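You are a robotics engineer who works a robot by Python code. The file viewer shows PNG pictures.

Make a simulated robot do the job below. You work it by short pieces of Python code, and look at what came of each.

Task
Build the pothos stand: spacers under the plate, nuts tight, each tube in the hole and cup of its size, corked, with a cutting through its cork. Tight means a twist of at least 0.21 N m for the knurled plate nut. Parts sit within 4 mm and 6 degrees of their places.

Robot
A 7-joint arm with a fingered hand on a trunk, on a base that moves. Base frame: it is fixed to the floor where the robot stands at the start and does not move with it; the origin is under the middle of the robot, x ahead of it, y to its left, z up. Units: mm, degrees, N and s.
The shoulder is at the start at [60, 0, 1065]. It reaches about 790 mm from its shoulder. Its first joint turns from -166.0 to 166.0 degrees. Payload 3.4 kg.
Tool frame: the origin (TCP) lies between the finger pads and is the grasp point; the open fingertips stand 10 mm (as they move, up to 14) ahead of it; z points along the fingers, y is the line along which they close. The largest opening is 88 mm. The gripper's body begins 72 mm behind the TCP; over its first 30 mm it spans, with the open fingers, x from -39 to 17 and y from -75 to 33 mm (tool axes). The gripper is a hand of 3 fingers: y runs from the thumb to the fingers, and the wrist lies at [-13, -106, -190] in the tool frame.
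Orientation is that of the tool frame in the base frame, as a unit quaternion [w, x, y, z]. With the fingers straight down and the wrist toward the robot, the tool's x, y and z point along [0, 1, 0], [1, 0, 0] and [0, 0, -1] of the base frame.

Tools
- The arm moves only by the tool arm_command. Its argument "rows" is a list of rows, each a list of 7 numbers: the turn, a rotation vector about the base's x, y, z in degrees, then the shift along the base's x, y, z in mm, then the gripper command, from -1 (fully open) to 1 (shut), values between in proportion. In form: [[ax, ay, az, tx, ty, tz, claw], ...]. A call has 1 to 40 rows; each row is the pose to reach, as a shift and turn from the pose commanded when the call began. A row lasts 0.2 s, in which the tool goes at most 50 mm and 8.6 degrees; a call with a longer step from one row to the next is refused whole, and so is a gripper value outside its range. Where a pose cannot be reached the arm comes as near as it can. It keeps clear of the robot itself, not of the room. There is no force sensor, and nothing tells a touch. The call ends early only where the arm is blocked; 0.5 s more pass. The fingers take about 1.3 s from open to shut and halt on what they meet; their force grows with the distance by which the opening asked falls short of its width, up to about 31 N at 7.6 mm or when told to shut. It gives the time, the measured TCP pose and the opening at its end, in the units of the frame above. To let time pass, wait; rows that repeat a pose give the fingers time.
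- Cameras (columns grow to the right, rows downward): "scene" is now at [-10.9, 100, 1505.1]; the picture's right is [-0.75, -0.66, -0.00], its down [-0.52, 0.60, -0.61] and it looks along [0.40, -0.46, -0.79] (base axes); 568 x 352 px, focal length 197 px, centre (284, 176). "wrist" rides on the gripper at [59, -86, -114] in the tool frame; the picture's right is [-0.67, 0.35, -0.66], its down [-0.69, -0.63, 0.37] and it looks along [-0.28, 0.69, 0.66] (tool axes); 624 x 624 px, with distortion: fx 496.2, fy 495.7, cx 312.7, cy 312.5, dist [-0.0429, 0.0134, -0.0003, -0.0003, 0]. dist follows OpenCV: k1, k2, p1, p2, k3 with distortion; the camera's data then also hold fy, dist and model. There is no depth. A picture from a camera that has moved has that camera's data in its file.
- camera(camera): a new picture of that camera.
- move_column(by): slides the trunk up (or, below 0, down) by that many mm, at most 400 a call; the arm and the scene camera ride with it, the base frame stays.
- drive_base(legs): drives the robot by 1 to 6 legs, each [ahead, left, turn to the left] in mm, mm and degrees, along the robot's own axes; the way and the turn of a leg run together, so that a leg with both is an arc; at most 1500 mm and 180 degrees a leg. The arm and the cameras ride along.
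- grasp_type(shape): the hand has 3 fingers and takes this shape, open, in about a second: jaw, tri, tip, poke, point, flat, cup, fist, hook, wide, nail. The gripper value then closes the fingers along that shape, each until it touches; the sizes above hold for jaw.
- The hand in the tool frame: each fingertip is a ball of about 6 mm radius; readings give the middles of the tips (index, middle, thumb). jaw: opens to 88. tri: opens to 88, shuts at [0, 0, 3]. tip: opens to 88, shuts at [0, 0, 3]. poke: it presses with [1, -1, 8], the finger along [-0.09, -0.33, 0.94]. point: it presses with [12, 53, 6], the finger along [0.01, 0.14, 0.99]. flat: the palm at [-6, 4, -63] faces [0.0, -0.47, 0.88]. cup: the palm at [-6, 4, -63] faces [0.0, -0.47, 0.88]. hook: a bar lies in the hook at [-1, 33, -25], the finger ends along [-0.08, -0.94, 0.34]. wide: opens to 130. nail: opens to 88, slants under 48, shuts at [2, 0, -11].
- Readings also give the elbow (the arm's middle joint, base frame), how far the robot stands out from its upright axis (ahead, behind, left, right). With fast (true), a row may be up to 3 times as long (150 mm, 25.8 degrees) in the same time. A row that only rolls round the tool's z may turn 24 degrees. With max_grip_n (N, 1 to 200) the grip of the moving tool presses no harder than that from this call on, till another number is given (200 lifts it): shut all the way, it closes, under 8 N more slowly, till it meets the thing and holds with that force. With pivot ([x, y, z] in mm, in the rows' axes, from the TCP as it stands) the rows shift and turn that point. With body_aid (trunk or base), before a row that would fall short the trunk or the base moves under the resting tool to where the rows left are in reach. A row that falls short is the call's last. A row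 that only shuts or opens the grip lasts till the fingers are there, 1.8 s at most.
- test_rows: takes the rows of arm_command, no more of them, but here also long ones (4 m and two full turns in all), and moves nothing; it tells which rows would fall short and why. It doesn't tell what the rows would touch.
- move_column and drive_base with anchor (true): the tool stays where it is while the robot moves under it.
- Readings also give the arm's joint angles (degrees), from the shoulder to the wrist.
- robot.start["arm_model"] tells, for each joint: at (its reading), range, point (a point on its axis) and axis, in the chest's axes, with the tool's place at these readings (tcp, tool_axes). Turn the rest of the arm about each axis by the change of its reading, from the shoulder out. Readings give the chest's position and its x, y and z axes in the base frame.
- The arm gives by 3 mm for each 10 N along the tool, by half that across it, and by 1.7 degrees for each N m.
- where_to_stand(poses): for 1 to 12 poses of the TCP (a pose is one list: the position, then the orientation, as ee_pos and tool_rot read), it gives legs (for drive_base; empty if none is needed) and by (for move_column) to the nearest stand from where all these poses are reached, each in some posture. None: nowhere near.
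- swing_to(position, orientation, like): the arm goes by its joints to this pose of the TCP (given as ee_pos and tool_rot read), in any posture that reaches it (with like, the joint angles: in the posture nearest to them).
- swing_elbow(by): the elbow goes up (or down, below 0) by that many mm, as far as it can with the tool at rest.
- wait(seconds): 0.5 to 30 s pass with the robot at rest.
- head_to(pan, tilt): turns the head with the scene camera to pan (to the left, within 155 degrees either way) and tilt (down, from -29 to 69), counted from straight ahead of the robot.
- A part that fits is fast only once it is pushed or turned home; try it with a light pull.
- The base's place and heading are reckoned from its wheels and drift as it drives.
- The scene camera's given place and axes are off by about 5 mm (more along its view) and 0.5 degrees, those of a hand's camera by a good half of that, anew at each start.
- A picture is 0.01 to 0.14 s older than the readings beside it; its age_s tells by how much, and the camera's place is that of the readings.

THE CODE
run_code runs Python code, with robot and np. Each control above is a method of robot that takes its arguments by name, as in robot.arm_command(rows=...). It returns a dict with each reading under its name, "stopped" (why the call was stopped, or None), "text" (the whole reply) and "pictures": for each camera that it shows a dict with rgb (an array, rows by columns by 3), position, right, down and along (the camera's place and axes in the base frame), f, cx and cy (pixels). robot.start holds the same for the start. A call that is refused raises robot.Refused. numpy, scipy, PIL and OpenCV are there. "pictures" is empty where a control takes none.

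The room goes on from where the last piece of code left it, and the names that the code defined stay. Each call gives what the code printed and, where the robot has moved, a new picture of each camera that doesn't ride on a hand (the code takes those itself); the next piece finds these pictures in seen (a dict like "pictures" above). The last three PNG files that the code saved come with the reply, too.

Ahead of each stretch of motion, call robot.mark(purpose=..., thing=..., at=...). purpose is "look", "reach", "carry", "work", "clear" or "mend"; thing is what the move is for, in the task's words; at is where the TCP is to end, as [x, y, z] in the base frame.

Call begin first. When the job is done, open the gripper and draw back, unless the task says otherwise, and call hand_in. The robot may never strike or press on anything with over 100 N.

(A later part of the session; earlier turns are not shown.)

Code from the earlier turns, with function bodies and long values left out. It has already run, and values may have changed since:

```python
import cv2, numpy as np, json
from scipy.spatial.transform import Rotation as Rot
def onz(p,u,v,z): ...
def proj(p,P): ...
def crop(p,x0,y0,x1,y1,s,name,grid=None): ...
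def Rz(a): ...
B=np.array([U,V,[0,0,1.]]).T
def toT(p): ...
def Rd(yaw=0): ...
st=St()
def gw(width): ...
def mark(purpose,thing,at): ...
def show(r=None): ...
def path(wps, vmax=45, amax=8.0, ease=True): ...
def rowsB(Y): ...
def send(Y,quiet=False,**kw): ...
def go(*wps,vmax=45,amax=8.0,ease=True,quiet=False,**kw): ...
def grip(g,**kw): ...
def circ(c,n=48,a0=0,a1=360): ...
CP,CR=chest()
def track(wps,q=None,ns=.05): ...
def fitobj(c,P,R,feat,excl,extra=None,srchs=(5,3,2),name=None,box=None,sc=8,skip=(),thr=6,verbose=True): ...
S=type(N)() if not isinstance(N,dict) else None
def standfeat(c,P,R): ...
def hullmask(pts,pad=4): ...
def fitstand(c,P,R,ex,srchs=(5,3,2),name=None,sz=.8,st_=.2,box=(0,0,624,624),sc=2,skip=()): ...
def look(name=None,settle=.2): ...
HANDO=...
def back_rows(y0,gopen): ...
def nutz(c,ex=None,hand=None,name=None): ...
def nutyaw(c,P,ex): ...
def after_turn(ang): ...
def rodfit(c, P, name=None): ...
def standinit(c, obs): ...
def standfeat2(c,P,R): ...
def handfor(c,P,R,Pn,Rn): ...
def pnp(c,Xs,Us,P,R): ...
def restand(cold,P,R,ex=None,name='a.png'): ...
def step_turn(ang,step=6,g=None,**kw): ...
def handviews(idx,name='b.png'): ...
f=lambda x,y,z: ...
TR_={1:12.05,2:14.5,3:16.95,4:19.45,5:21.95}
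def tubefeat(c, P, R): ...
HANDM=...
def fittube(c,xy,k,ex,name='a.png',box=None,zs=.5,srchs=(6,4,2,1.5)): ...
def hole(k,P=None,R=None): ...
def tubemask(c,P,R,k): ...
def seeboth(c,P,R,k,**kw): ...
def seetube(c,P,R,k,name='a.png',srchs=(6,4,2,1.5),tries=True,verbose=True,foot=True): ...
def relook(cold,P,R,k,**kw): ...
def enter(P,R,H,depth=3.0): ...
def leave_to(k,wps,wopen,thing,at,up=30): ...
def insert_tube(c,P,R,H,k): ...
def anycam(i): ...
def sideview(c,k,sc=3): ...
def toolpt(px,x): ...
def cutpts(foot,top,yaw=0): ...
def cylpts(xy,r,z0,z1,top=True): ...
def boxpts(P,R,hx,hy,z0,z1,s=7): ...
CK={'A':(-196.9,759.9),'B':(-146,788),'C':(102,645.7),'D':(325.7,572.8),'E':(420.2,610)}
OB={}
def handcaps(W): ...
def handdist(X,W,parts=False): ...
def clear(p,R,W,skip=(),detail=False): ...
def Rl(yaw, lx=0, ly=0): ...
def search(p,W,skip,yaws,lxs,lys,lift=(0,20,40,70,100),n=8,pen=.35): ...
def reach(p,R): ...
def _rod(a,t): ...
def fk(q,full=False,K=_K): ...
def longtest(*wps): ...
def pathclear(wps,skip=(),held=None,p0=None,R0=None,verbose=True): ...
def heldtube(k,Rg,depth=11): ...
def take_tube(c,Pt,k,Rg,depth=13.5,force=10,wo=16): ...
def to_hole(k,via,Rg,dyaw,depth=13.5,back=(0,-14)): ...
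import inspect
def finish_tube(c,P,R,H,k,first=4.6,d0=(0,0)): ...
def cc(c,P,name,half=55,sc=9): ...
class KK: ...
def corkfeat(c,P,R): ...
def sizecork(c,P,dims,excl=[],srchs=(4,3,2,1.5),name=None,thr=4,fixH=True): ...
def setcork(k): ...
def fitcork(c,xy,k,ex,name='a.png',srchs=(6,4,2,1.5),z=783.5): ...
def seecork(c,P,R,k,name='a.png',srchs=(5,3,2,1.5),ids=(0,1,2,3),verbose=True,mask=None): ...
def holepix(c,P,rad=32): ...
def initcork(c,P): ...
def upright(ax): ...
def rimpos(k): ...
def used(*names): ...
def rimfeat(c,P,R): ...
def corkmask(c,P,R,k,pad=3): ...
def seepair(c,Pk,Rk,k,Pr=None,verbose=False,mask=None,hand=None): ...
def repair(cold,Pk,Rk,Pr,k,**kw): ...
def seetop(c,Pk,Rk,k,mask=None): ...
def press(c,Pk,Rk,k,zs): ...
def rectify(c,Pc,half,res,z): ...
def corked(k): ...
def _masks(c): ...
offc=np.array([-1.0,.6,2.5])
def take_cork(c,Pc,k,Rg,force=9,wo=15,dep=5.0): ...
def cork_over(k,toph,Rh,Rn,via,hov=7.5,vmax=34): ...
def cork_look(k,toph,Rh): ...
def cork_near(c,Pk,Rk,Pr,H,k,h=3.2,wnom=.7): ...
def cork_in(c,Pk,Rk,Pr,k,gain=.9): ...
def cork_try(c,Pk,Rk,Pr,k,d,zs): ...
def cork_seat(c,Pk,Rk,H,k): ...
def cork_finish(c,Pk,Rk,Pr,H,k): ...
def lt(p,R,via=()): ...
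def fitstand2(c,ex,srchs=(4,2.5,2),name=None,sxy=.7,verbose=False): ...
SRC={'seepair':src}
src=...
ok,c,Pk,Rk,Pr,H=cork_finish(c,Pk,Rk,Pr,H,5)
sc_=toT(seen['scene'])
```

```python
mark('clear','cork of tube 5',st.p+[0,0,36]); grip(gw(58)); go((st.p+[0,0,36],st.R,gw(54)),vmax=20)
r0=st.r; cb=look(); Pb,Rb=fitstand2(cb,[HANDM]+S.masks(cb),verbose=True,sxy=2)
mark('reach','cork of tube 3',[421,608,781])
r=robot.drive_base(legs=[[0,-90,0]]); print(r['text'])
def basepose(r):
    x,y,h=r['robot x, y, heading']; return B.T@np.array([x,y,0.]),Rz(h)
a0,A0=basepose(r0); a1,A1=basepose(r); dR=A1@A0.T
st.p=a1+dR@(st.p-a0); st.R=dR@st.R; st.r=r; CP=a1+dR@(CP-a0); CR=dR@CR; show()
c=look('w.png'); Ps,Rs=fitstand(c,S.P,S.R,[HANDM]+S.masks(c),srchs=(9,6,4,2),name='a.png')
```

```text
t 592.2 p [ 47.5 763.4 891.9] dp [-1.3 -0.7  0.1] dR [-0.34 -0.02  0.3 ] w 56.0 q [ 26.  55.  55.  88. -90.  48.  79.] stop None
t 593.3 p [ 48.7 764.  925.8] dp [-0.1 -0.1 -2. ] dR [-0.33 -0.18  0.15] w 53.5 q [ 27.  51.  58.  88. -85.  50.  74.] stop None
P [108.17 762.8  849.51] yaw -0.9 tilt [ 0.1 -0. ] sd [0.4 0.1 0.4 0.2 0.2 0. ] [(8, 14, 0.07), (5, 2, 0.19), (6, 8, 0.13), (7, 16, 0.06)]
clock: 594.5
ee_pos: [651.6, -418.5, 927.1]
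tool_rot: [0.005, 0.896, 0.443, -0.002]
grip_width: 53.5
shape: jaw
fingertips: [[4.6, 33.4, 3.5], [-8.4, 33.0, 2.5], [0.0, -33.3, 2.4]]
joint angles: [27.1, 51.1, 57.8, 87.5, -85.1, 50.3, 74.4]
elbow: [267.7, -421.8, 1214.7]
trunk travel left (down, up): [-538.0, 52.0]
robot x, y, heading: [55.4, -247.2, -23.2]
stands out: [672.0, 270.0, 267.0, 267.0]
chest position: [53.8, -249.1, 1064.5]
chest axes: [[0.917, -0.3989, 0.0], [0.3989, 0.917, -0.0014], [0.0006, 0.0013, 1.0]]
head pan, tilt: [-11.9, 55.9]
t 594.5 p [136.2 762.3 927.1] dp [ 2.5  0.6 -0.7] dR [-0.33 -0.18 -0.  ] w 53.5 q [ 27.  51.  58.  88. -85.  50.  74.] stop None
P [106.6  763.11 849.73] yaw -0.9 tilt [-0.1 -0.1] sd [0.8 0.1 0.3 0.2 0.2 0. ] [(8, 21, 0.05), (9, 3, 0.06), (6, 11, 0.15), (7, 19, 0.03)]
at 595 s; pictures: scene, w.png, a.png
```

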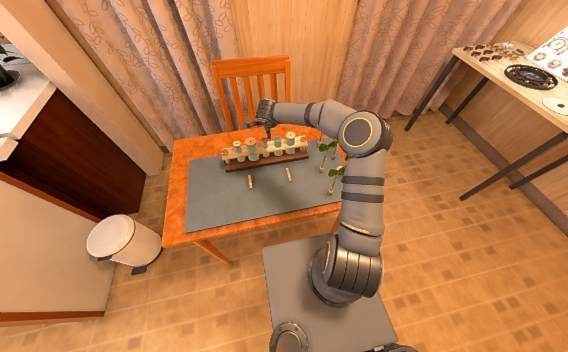

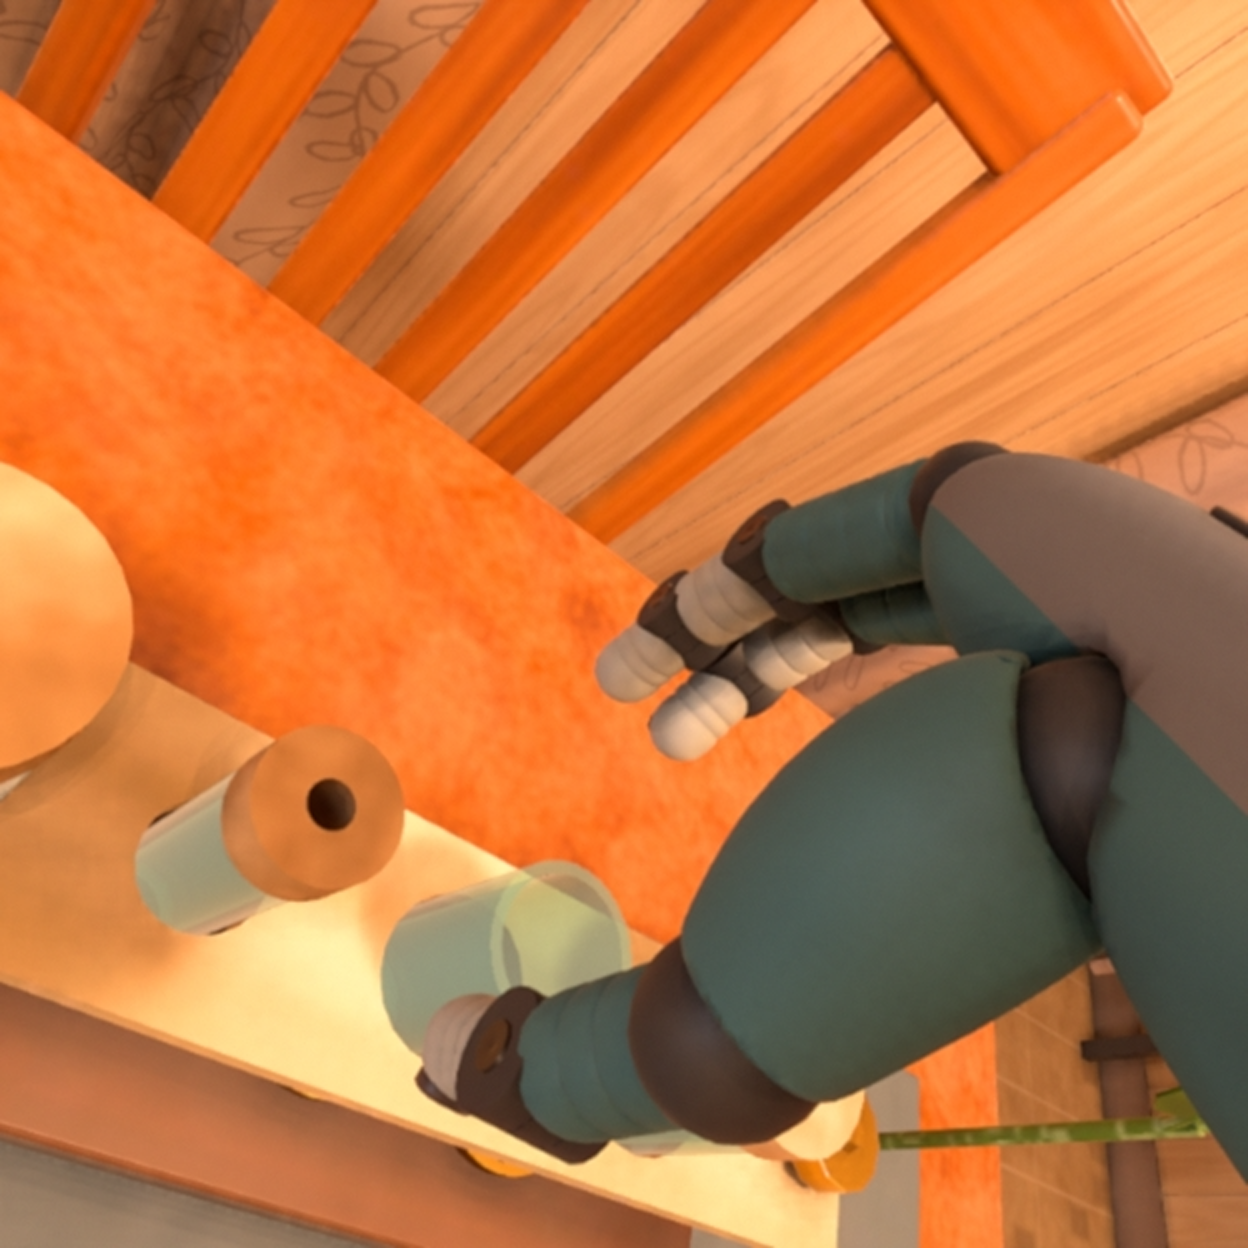

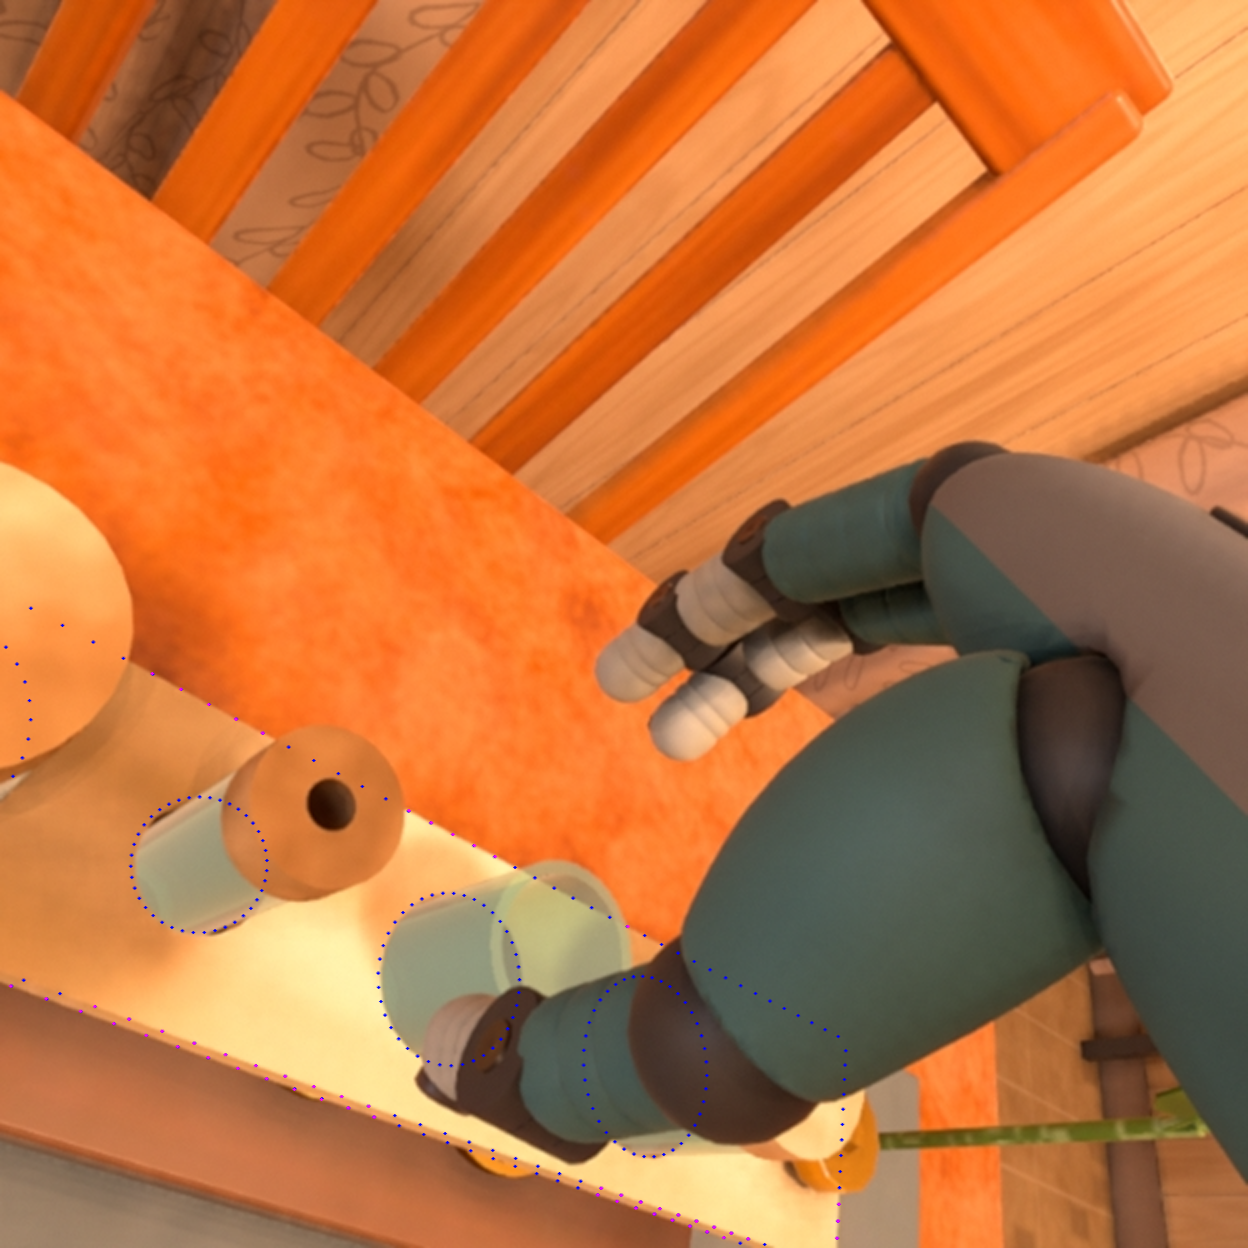

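```python
st.p=st.p+[2.3,.4,0]
def _masks(c):
    out=[]
    for k in S.placed:
        H=hole(k)
        if ((H-c['position'])@c['along'])>60:
            d=H-c['position']; d[2]=0; d/=np.linalg.norm(d)
            out.append(hullmask(proj(c,np.vstack([circ([*(H+d*5),TR_[k]+1]),circ([*(H+[0,0,36.5]),TR_[k]+1])])),2))
            if k in S.corked: out+=corkmask(c,H+[0,0,47.2],np.eye(3),k)[:1]
    for sg in (-1,1):
        Pn=S.P+S.R@[sg*174.65,0,0]
        if ((Pn-c['position'])@c['along'])>60: out.append(hullmask(proj(c,np.vstack([circ([*(Pn+[0,0,13]),14.5]),circ([*(Pn+[0,0,3]),14.5])]))))
    return out
S.masks=_masks
c=look(); Ps,Rs=fitstand(c,S.P,S.R,[HANDM]+S.masks(c),srchs=(4,2.5,2),name='a.png')
best=[]
for y in (84,88,92,96):
    for ly in (-2,0,2,4):
        R=Rl(y,0,ly); p=np.r_[CK['E'],778.6]-R@offc
        ds=[clear(p+[du,dv,h],R,52,('cE','mat'),True) for du,dv,h in ((0,0,0),(0,0,22),(20,2,35),(35,4,70),(35,4,110),(35,4,150))]
        best.append((min(d[0] for d in ds),y,ly,ds))
best.sort(key=lambda a:-a[0])
for b_ in best[:5]: print(b_)
```

```text
P [107.86 763.21 849.54] yaw -0.8 tilt [ 0.  -0.2] sd [0.1 0.1 0.3 0.2 0.1 0. ] [(1, 17, 0.26), (3, 10, 0.18), (6, 11, 0.23), (7, 20, 0.06), (8, 22, 0.06), (9, 3, 0.06)]
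(17.5, 88, 4, [(24.2, 'cut2', 'wrist'), (17.5, 'cut3', 'palm'), (24.8, 'cut2', 'wrist'), (25.5, 'cut4', 'palm'), (31.7, 'cut4', 'palm'), (29.3, 'cut3', 'mprox')])
(16.6, 92, 2, [(21.0, 'cut2', 'palm'), (16.6, 'cut3', 'palm'), (23.2, 'cut2', 'wrist'), (26.3, 'cut2', 'palm'), (30.8, 'cut2', 'iprox'), (29.3, 'cut3', 'mprox')])
(16.4, 92, 4, [(24.6, 'cut4', 'wrist'), (16.4, 'cut3', 'palm'), (23.7, 'cut4', 'wrist'), (25.3, 'cut4', 'palm'), (31.5, 'cut4', 'palm'), (29.1, 'cut3', 'mprox')])
(15.8, 84, 4, [(21.5, 'cut2', 'wrist'), (15.8, 'cut2', 'wrist'), (22.6, 'cut2', 'wrist'), (25.8, 'cut4', 'palm'), (31.9, 'cut4', 'palm'), (30.0, 'cut3', 'mprox')])
(15.7, 96, 2, [(20.9, 'cut2', 'palm'), (15.7, 'cut3', 'palm'), (24.1, 'cut2', 'palm'), (26.2, 'cut2', 'palm'), (27.8, 'cut2', 'iprox'), (29.7, 'cut3', 'mprox')])
at 595 s; pictures: a.png
```

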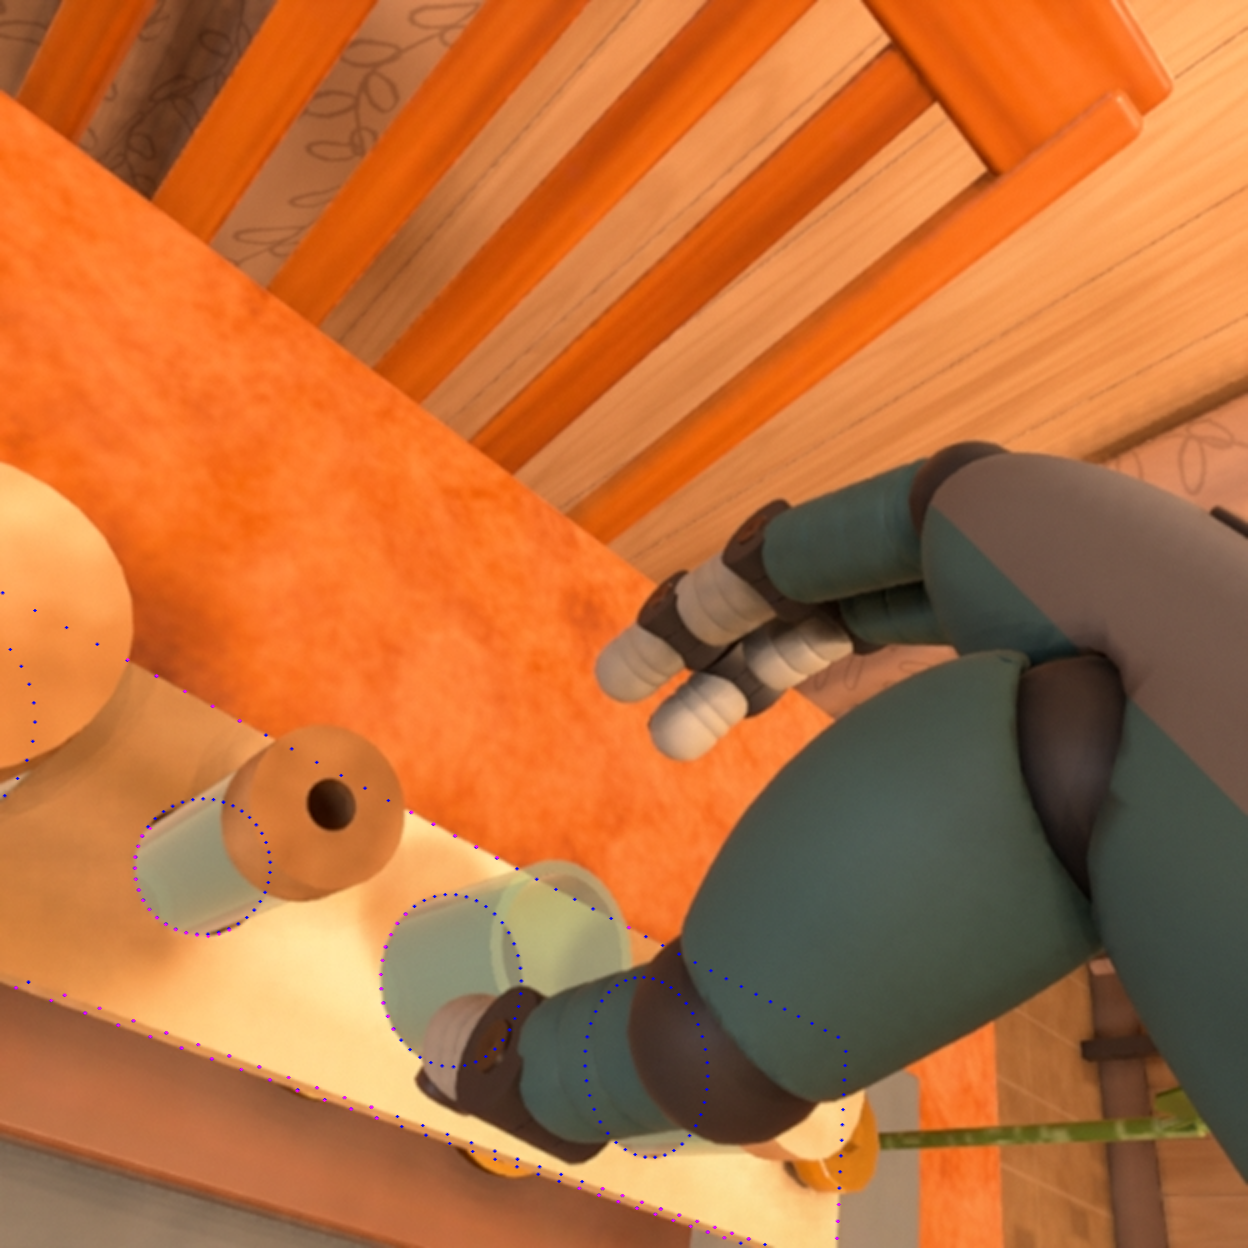

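```python
Rg=Rl(88,0,3); pE=np.r_[CK['E'],778.6]-Rg@offc
wps=[((200,715,985),Rd(8)),((310,650,1010),Rd(48)),((420,618,1000),Rl(82,0,2)),(pE+[34,4,165],Rg,gw(52)),(pE+[34,4,85],Rg),(pE+[20,2,38],Rg),(pE+[1,0,21],Rg)]
d=pathclear(wps,skip=('cE',)); pathclear(wps[:5],skip=('cE',)); print(track(wps)[::2].round(0))
Y=path(wps,vmax=34); tx=robot.test_rows(rows=rowsB(Y))['text']; print(len(Y),tx[:300])
if d>14 and tx.startswith('every'):
    mark('reach','cork of tube 3',pE); send(Y)
    c=look('w.png'); Pc,Rc=fitcork(c,initcork(c,np.r_[CK['E'],783.4])[:2],3,[HANDO])
```

```text
hand (16.8, 'cut2', 'wrist', [422.0, 608.0, 802.0]) | held None
hand (22.1, 'cut3', 'mtip', [407.0, 621.0, 1003.0]) | held None
[[  33.   48.   60.   91.  -83.   47.   69.    0.]
 [  54.   45.   74.   99.  -69.   40.   40.    0.]
 [  70.   53.   86.  101.  -59.   43.    9.    0.]
 [  77.   63.   93.   98.  -52.   54.  -18.    0.]
 [  79.   70.   96.   90.  -46.   67.  -42.    0.]
 [  76.   73.   95.   77.  -41.   82.  -63.    0.]
 [  68.   74.   90.   56.  -39.  100.  -86.    0.]
 [  62.   80.   81.   43.  -41.  105. -103.    0.]
 [  63.   86.   74.   46.  -42.   96. -107.    0.]
 [  66.   88.   70.   57.  -41.   86. -105.    0.]]
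21 every row is in reach
fingertips at the last pose, as now bent (base frame): [[408.0, -592.0, 798.0], [421.0, -598.0, 798.0], [385.0, -655.0, 799.0]]
t 599.2 p [424.9 608.3 800.2] dp [ 2.6  0.4 -1.9] dR [ 0.02 -0.42 -0.14] w 52.3 q [ 68.  97.  86.  59. -58.  92. -99.] stop None
P [421.65 609.49 783.79] yaw 0.0 tilt [ 0.1 -0.1] sd [0.1 0.1 0.2 0.2 0.2 0.6] [(0, 38, 0.09), (1, 16, 0.51), (2, 20, 0.14), (3, 3, 0.89)]
at 599 s; pictures: scene, w.png, a.png
```

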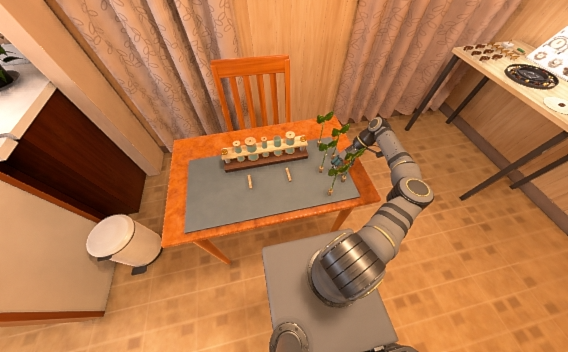

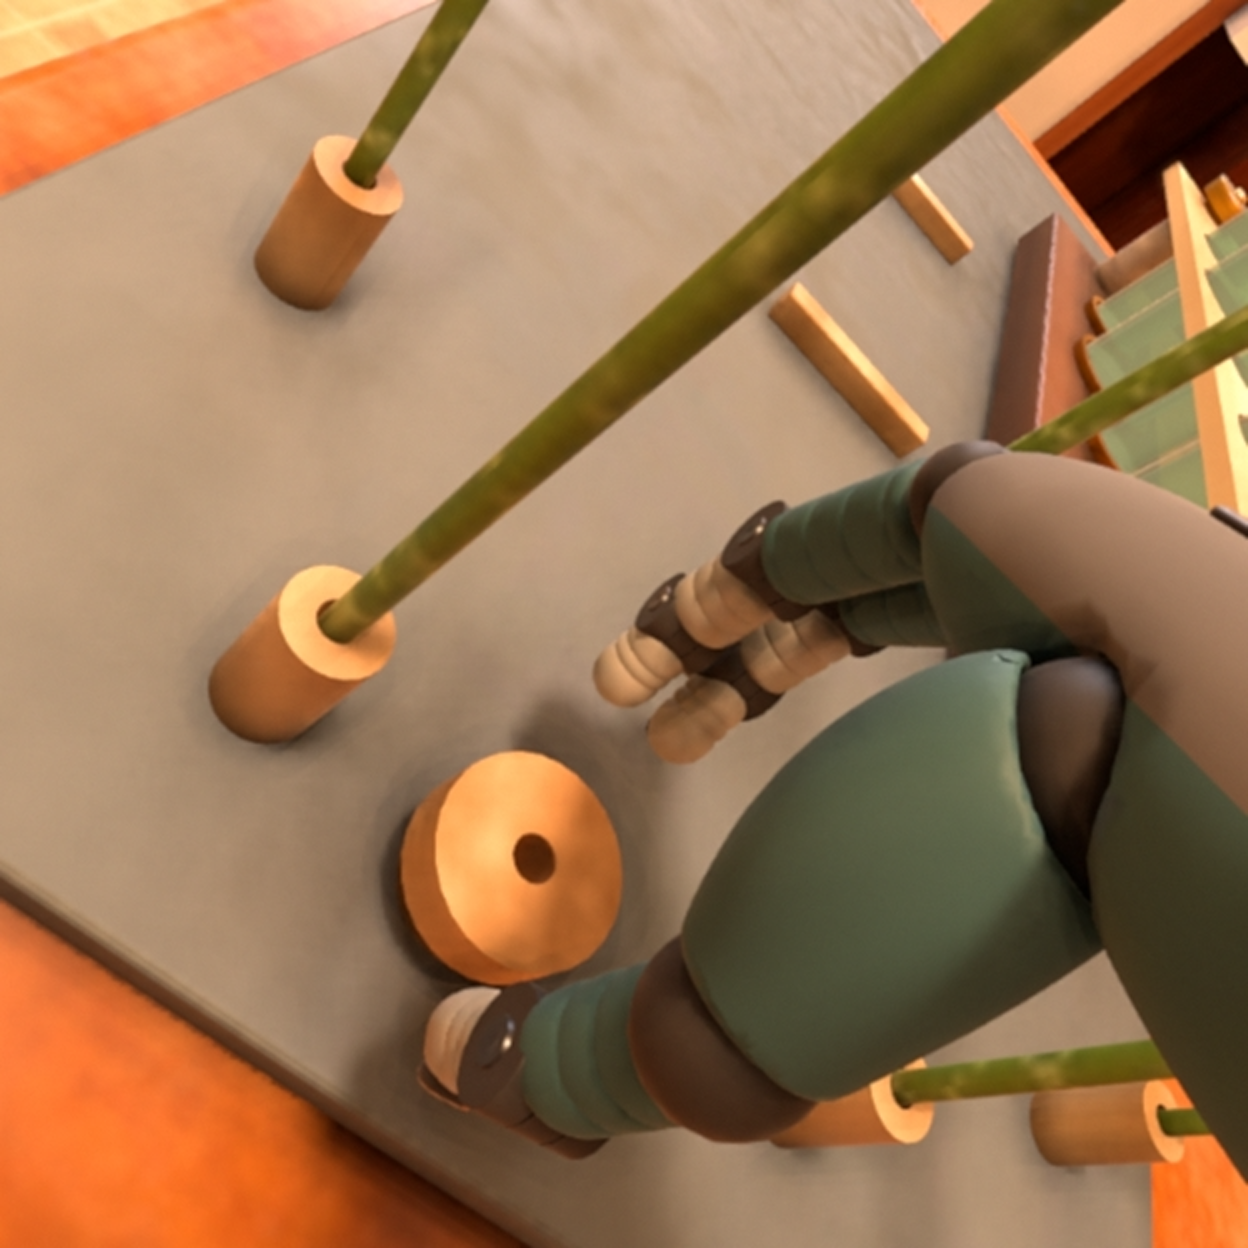

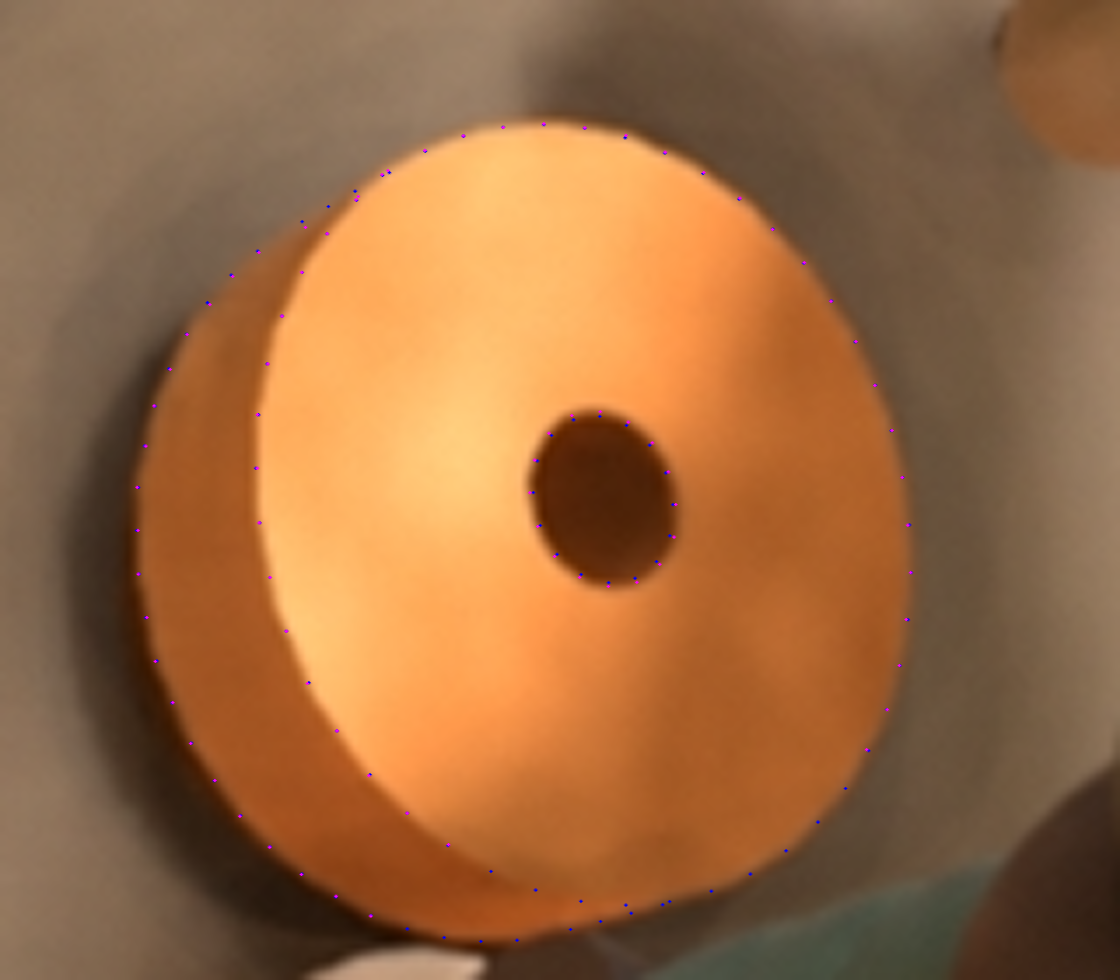

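```python
cE_pic=c['i']; HANDC=[(335,350),(345,285),(360,268),(445,232),(470,215),(624,250),(624,624),(440,548),(370,553),(320,540),(295,548),(225,500),(230,464),(250,450),(288,449),(340,451),(350,420),(368,402)]
cc_=dict(c); cc_['t']=st.p+.4*(c['t']-st.p)
ok,toph,Rh=take_cork(cc_,Pc,3,Rg)
if ok:
    p0=st.p.copy(); Y,t,ok=cork_over(3,toph,Rh,Rd(10),[(p0+[4,0,20],Rg),(p0+[20,2,45],Rg),(p0+[32,4,95],Rg),(p0+[32,4,180],Rg),((415,620,1012),Rl(82,0,2)),((310,660,1020),Rd(50)),((205,735,975),Rd(18))])
    if ok:
        del OB['cE']; mark('carry','cork of tube 3',t); send(Y); c,Pk,Rk,Pr,Rr,H=cork_look(3,toph,Rh)
```

```text
t 600.3 p [423.3 606.  781.7] dp [ 1.8 -2.9  0. ] dR [ 0.   -0.3  -0.15] w 50.4 q [  68.   98.   85.   57.  -59.   90. -100.] stop None
t 601.7 p [423.3 606.  781.8] dp [ 1.8 -2.9  0.1] dR [ 0.   -0.3  -0.15] w 29.5 q [  68.   98.   85.   57.  -59.   90. -100.] stop None
[[4.9, 21.2, 3.0], [-9.0, 19.9, 2.7], [-0.3, -22.0, 1.9]]
no hole blob
P [423.58 608.89 784.21] yaw 0.0 tilt [-0.4  0.2] sd [0.2 0.1 0.3 0.3 0.4 0.6] [(0, 30, 0.13), (1, 16, 0.17), (2, 14, 0.15), (3, 3, 0.42)]
top in hand [-0.92 -0.41 -1.88]
0.4957667317932696
hand (19.0, 'cut2', 'wrist', [425.0, 609.0, 799.0]) | held (20.6, 'hold2', [423.0, 609.0, 791.0])
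20 every row is in reach
fingertips at the last pose, as now bent (base frame): [[662.0, -445.0, 907.0], [658.0, -459.0, 90
t 606.3 p [164.9 761.6 910.3] dp [ 0.3 -1.2 -0.4] dR [-0.37 -0.07  0.09] w 29.6 q [ 42.  59.  65.  89. -75.  36.  36.] stop None
[[5.1, 19.8, 3.2], [-9.0, 19.9, 2.7], [-0.4, -22.4, 1.9]]
pic 218 top in hand [-1.39 -0.36 -1.87] plug-rim [ 0.82 -0.72  6.41] cork tilt [-0.4  0.6] tube tilt [0.1 0.8] rim-hole [ 0.2   0.71 36.54] top over plate 63.15 dev [ 1.  -0.1 -0.6 -0.2 -0.   0.1]
at 606 s; pictures: scene, b.png, w.png, a.png
```

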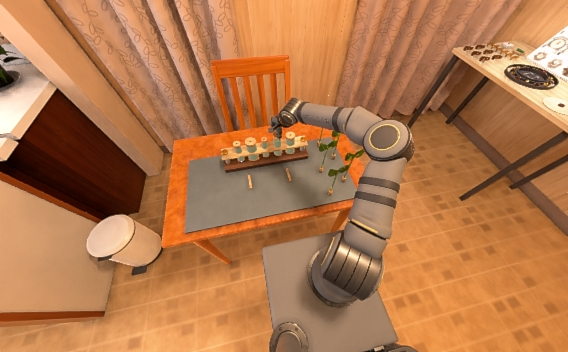

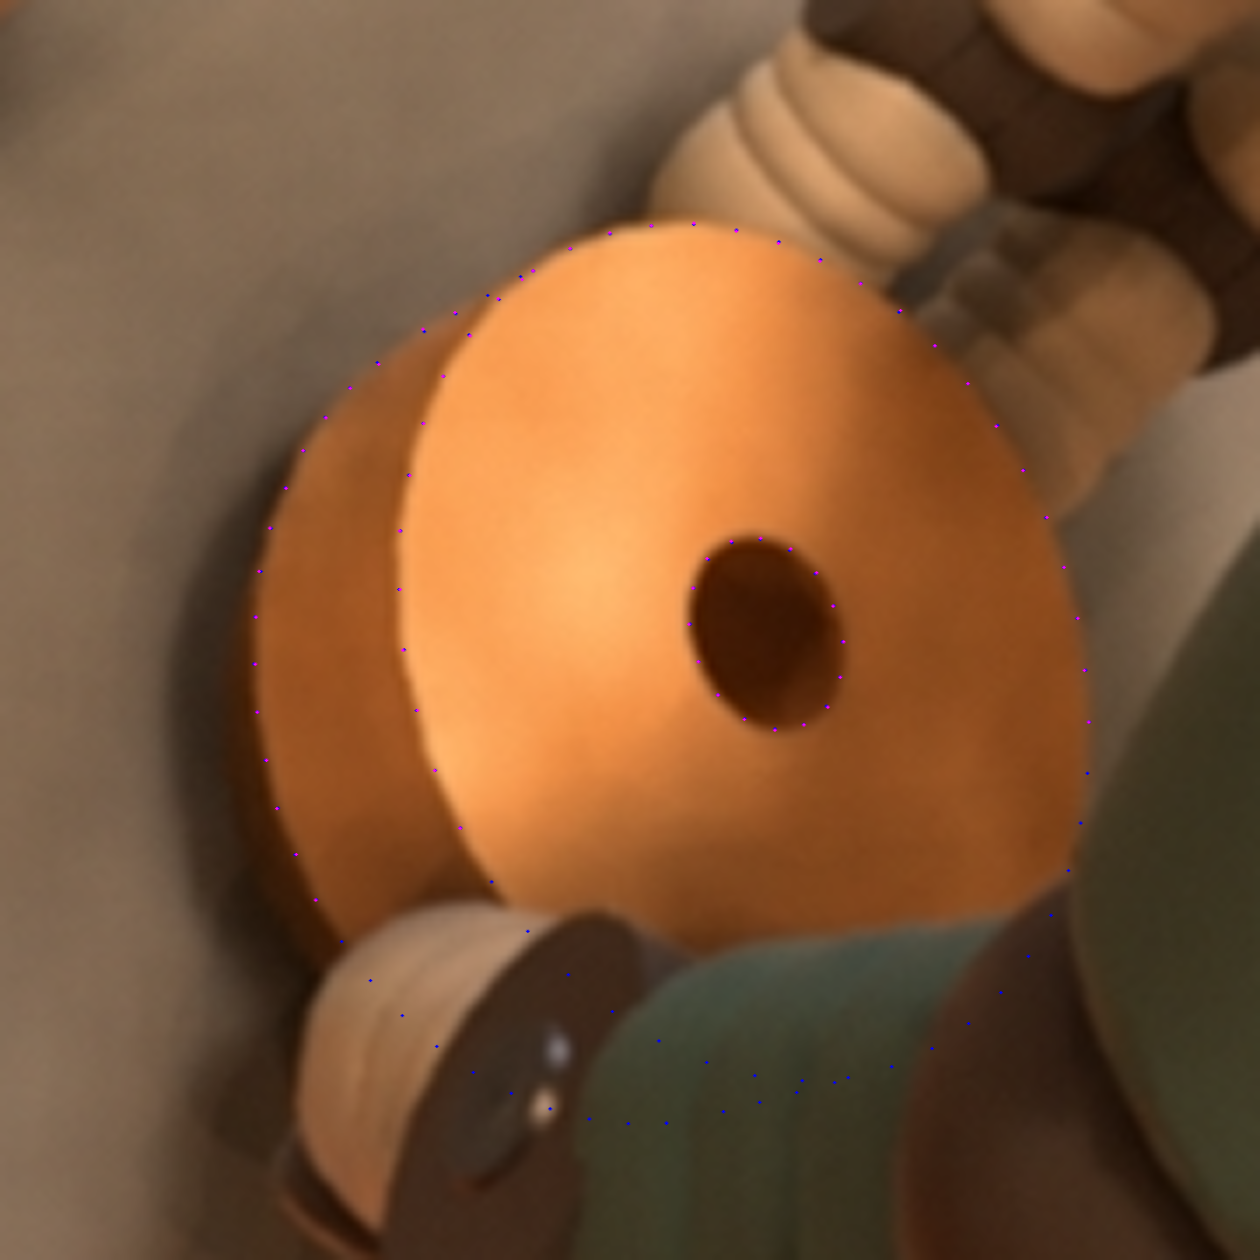

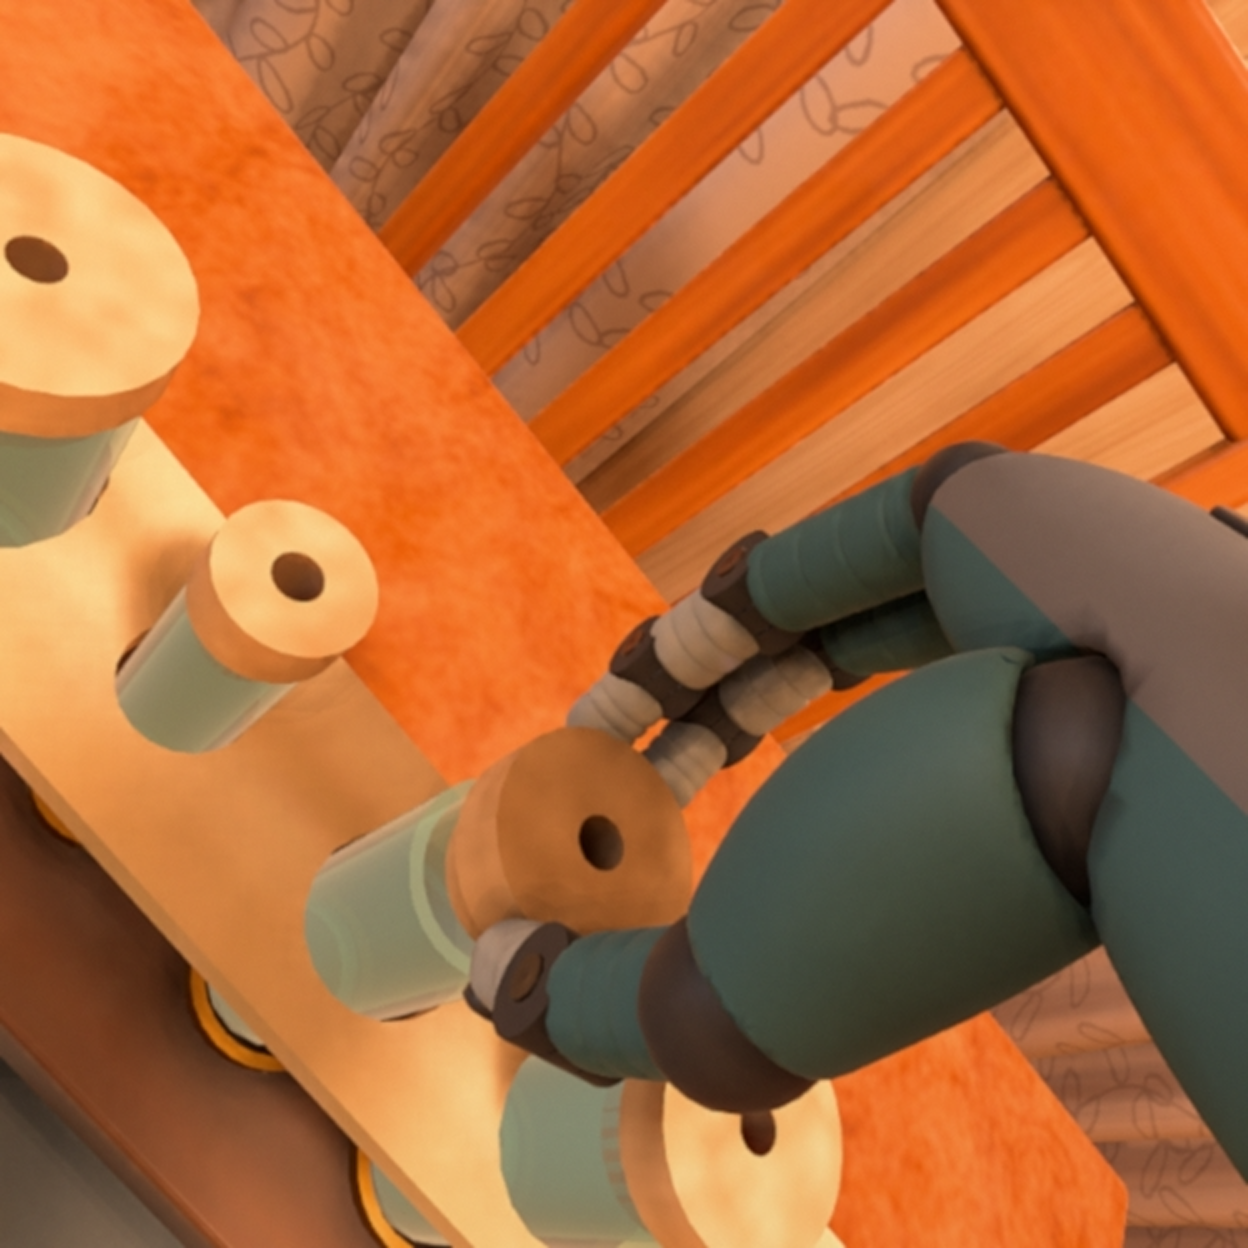

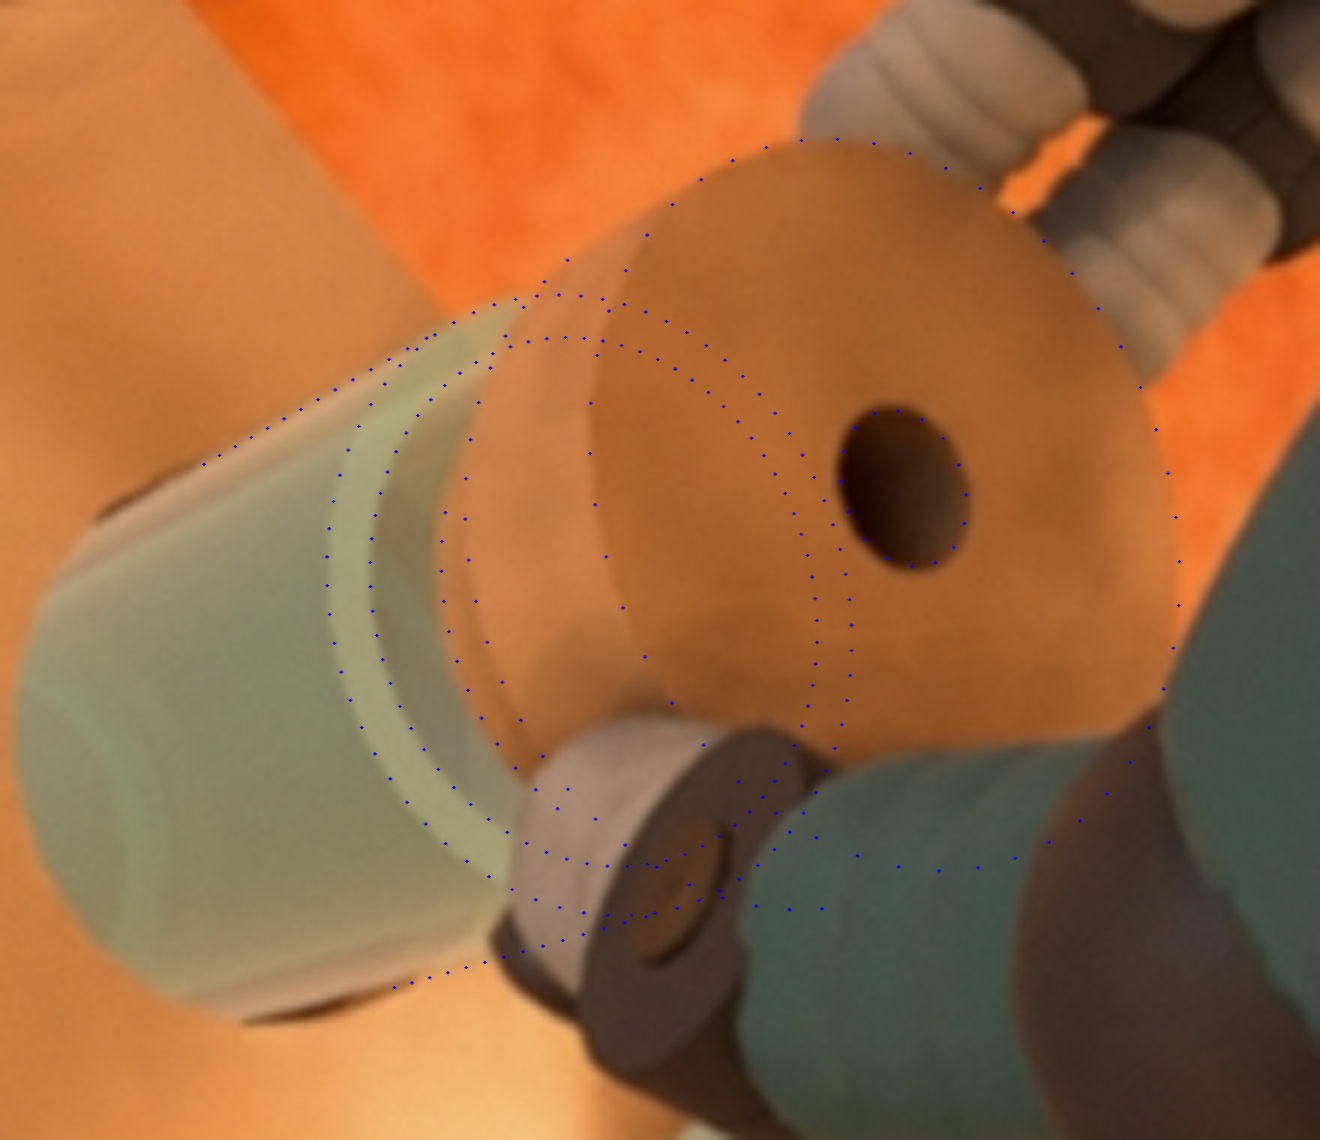

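```python
ok,c,Pk,Rk,Pr,H=cork_finish(c,Pk,Rk,Pr,H,3); print(ok)
```

```text
hole in command space [-0.43 -0.05  1.01]
t 607.1 p [165.1 764.  906.7] dp [ 1.   0.9 -0.7] dR [-0.28 -0.14 -0.02] w 29.6 q [ 42.  59.  65.  89. -76.  35.  37.] stop None
pic 219 top in hand [-1.43 -0.33 -1.78] plug-rim [0.49 0.63 3.24] cork tilt [ 0.1 -0.2] tube tilt [0.1 0.5] rim-hole [ 0.23  0.82 36.48] top over plate 59.92 dev [ 1.5  1.6  0.  -0.3 -0.   0. ]
t 608.1 p [164.  762.2 899.8] dp [ 0.2 -0.6 -2. ] dR [-0.28 -0.14 -0.02] w 29.6 q [ 41.  59.  64.  90. -76.  34.  38.] stop None
pic 220 top in hand [-1.36 -0.46 -1.95] plug-rim [ 0.01  1.51 -1.74] cork tilt [ 0.1 -0.1] tube tilt [-0.2 -0.6] rim-hole [-0.3  -1.12 36.37] top over plate 54.83 dev [ 0.3  0.7 -0.2 -0.3  0.   0.1]
t 609.1 p [165.  762.3 893.7] dp [ 0.5 -0.7  1.4] dR [-0.28 -0.14 -0.02] w 28.9 q [ 41.  59.  63.  89. -77.  33.  38.] stop None
[[5.1, 19.8, 3.2], [-9.0, 19.9, 2.7], [0.1, -22.3, 1.6]]
pic 221 top in hand [-1.15 -0.27 -2.21] cork tilt [ 0.1 -0.3] top-hole [-3.000e-02  1.110e+00  4.792e+01] dev [ 0.9  2.1  3.  -0.1 -0.   0.1] stand [108.5 763.2 848.3]
True
at 609 s; pictures: scene, b.png, a.png
```

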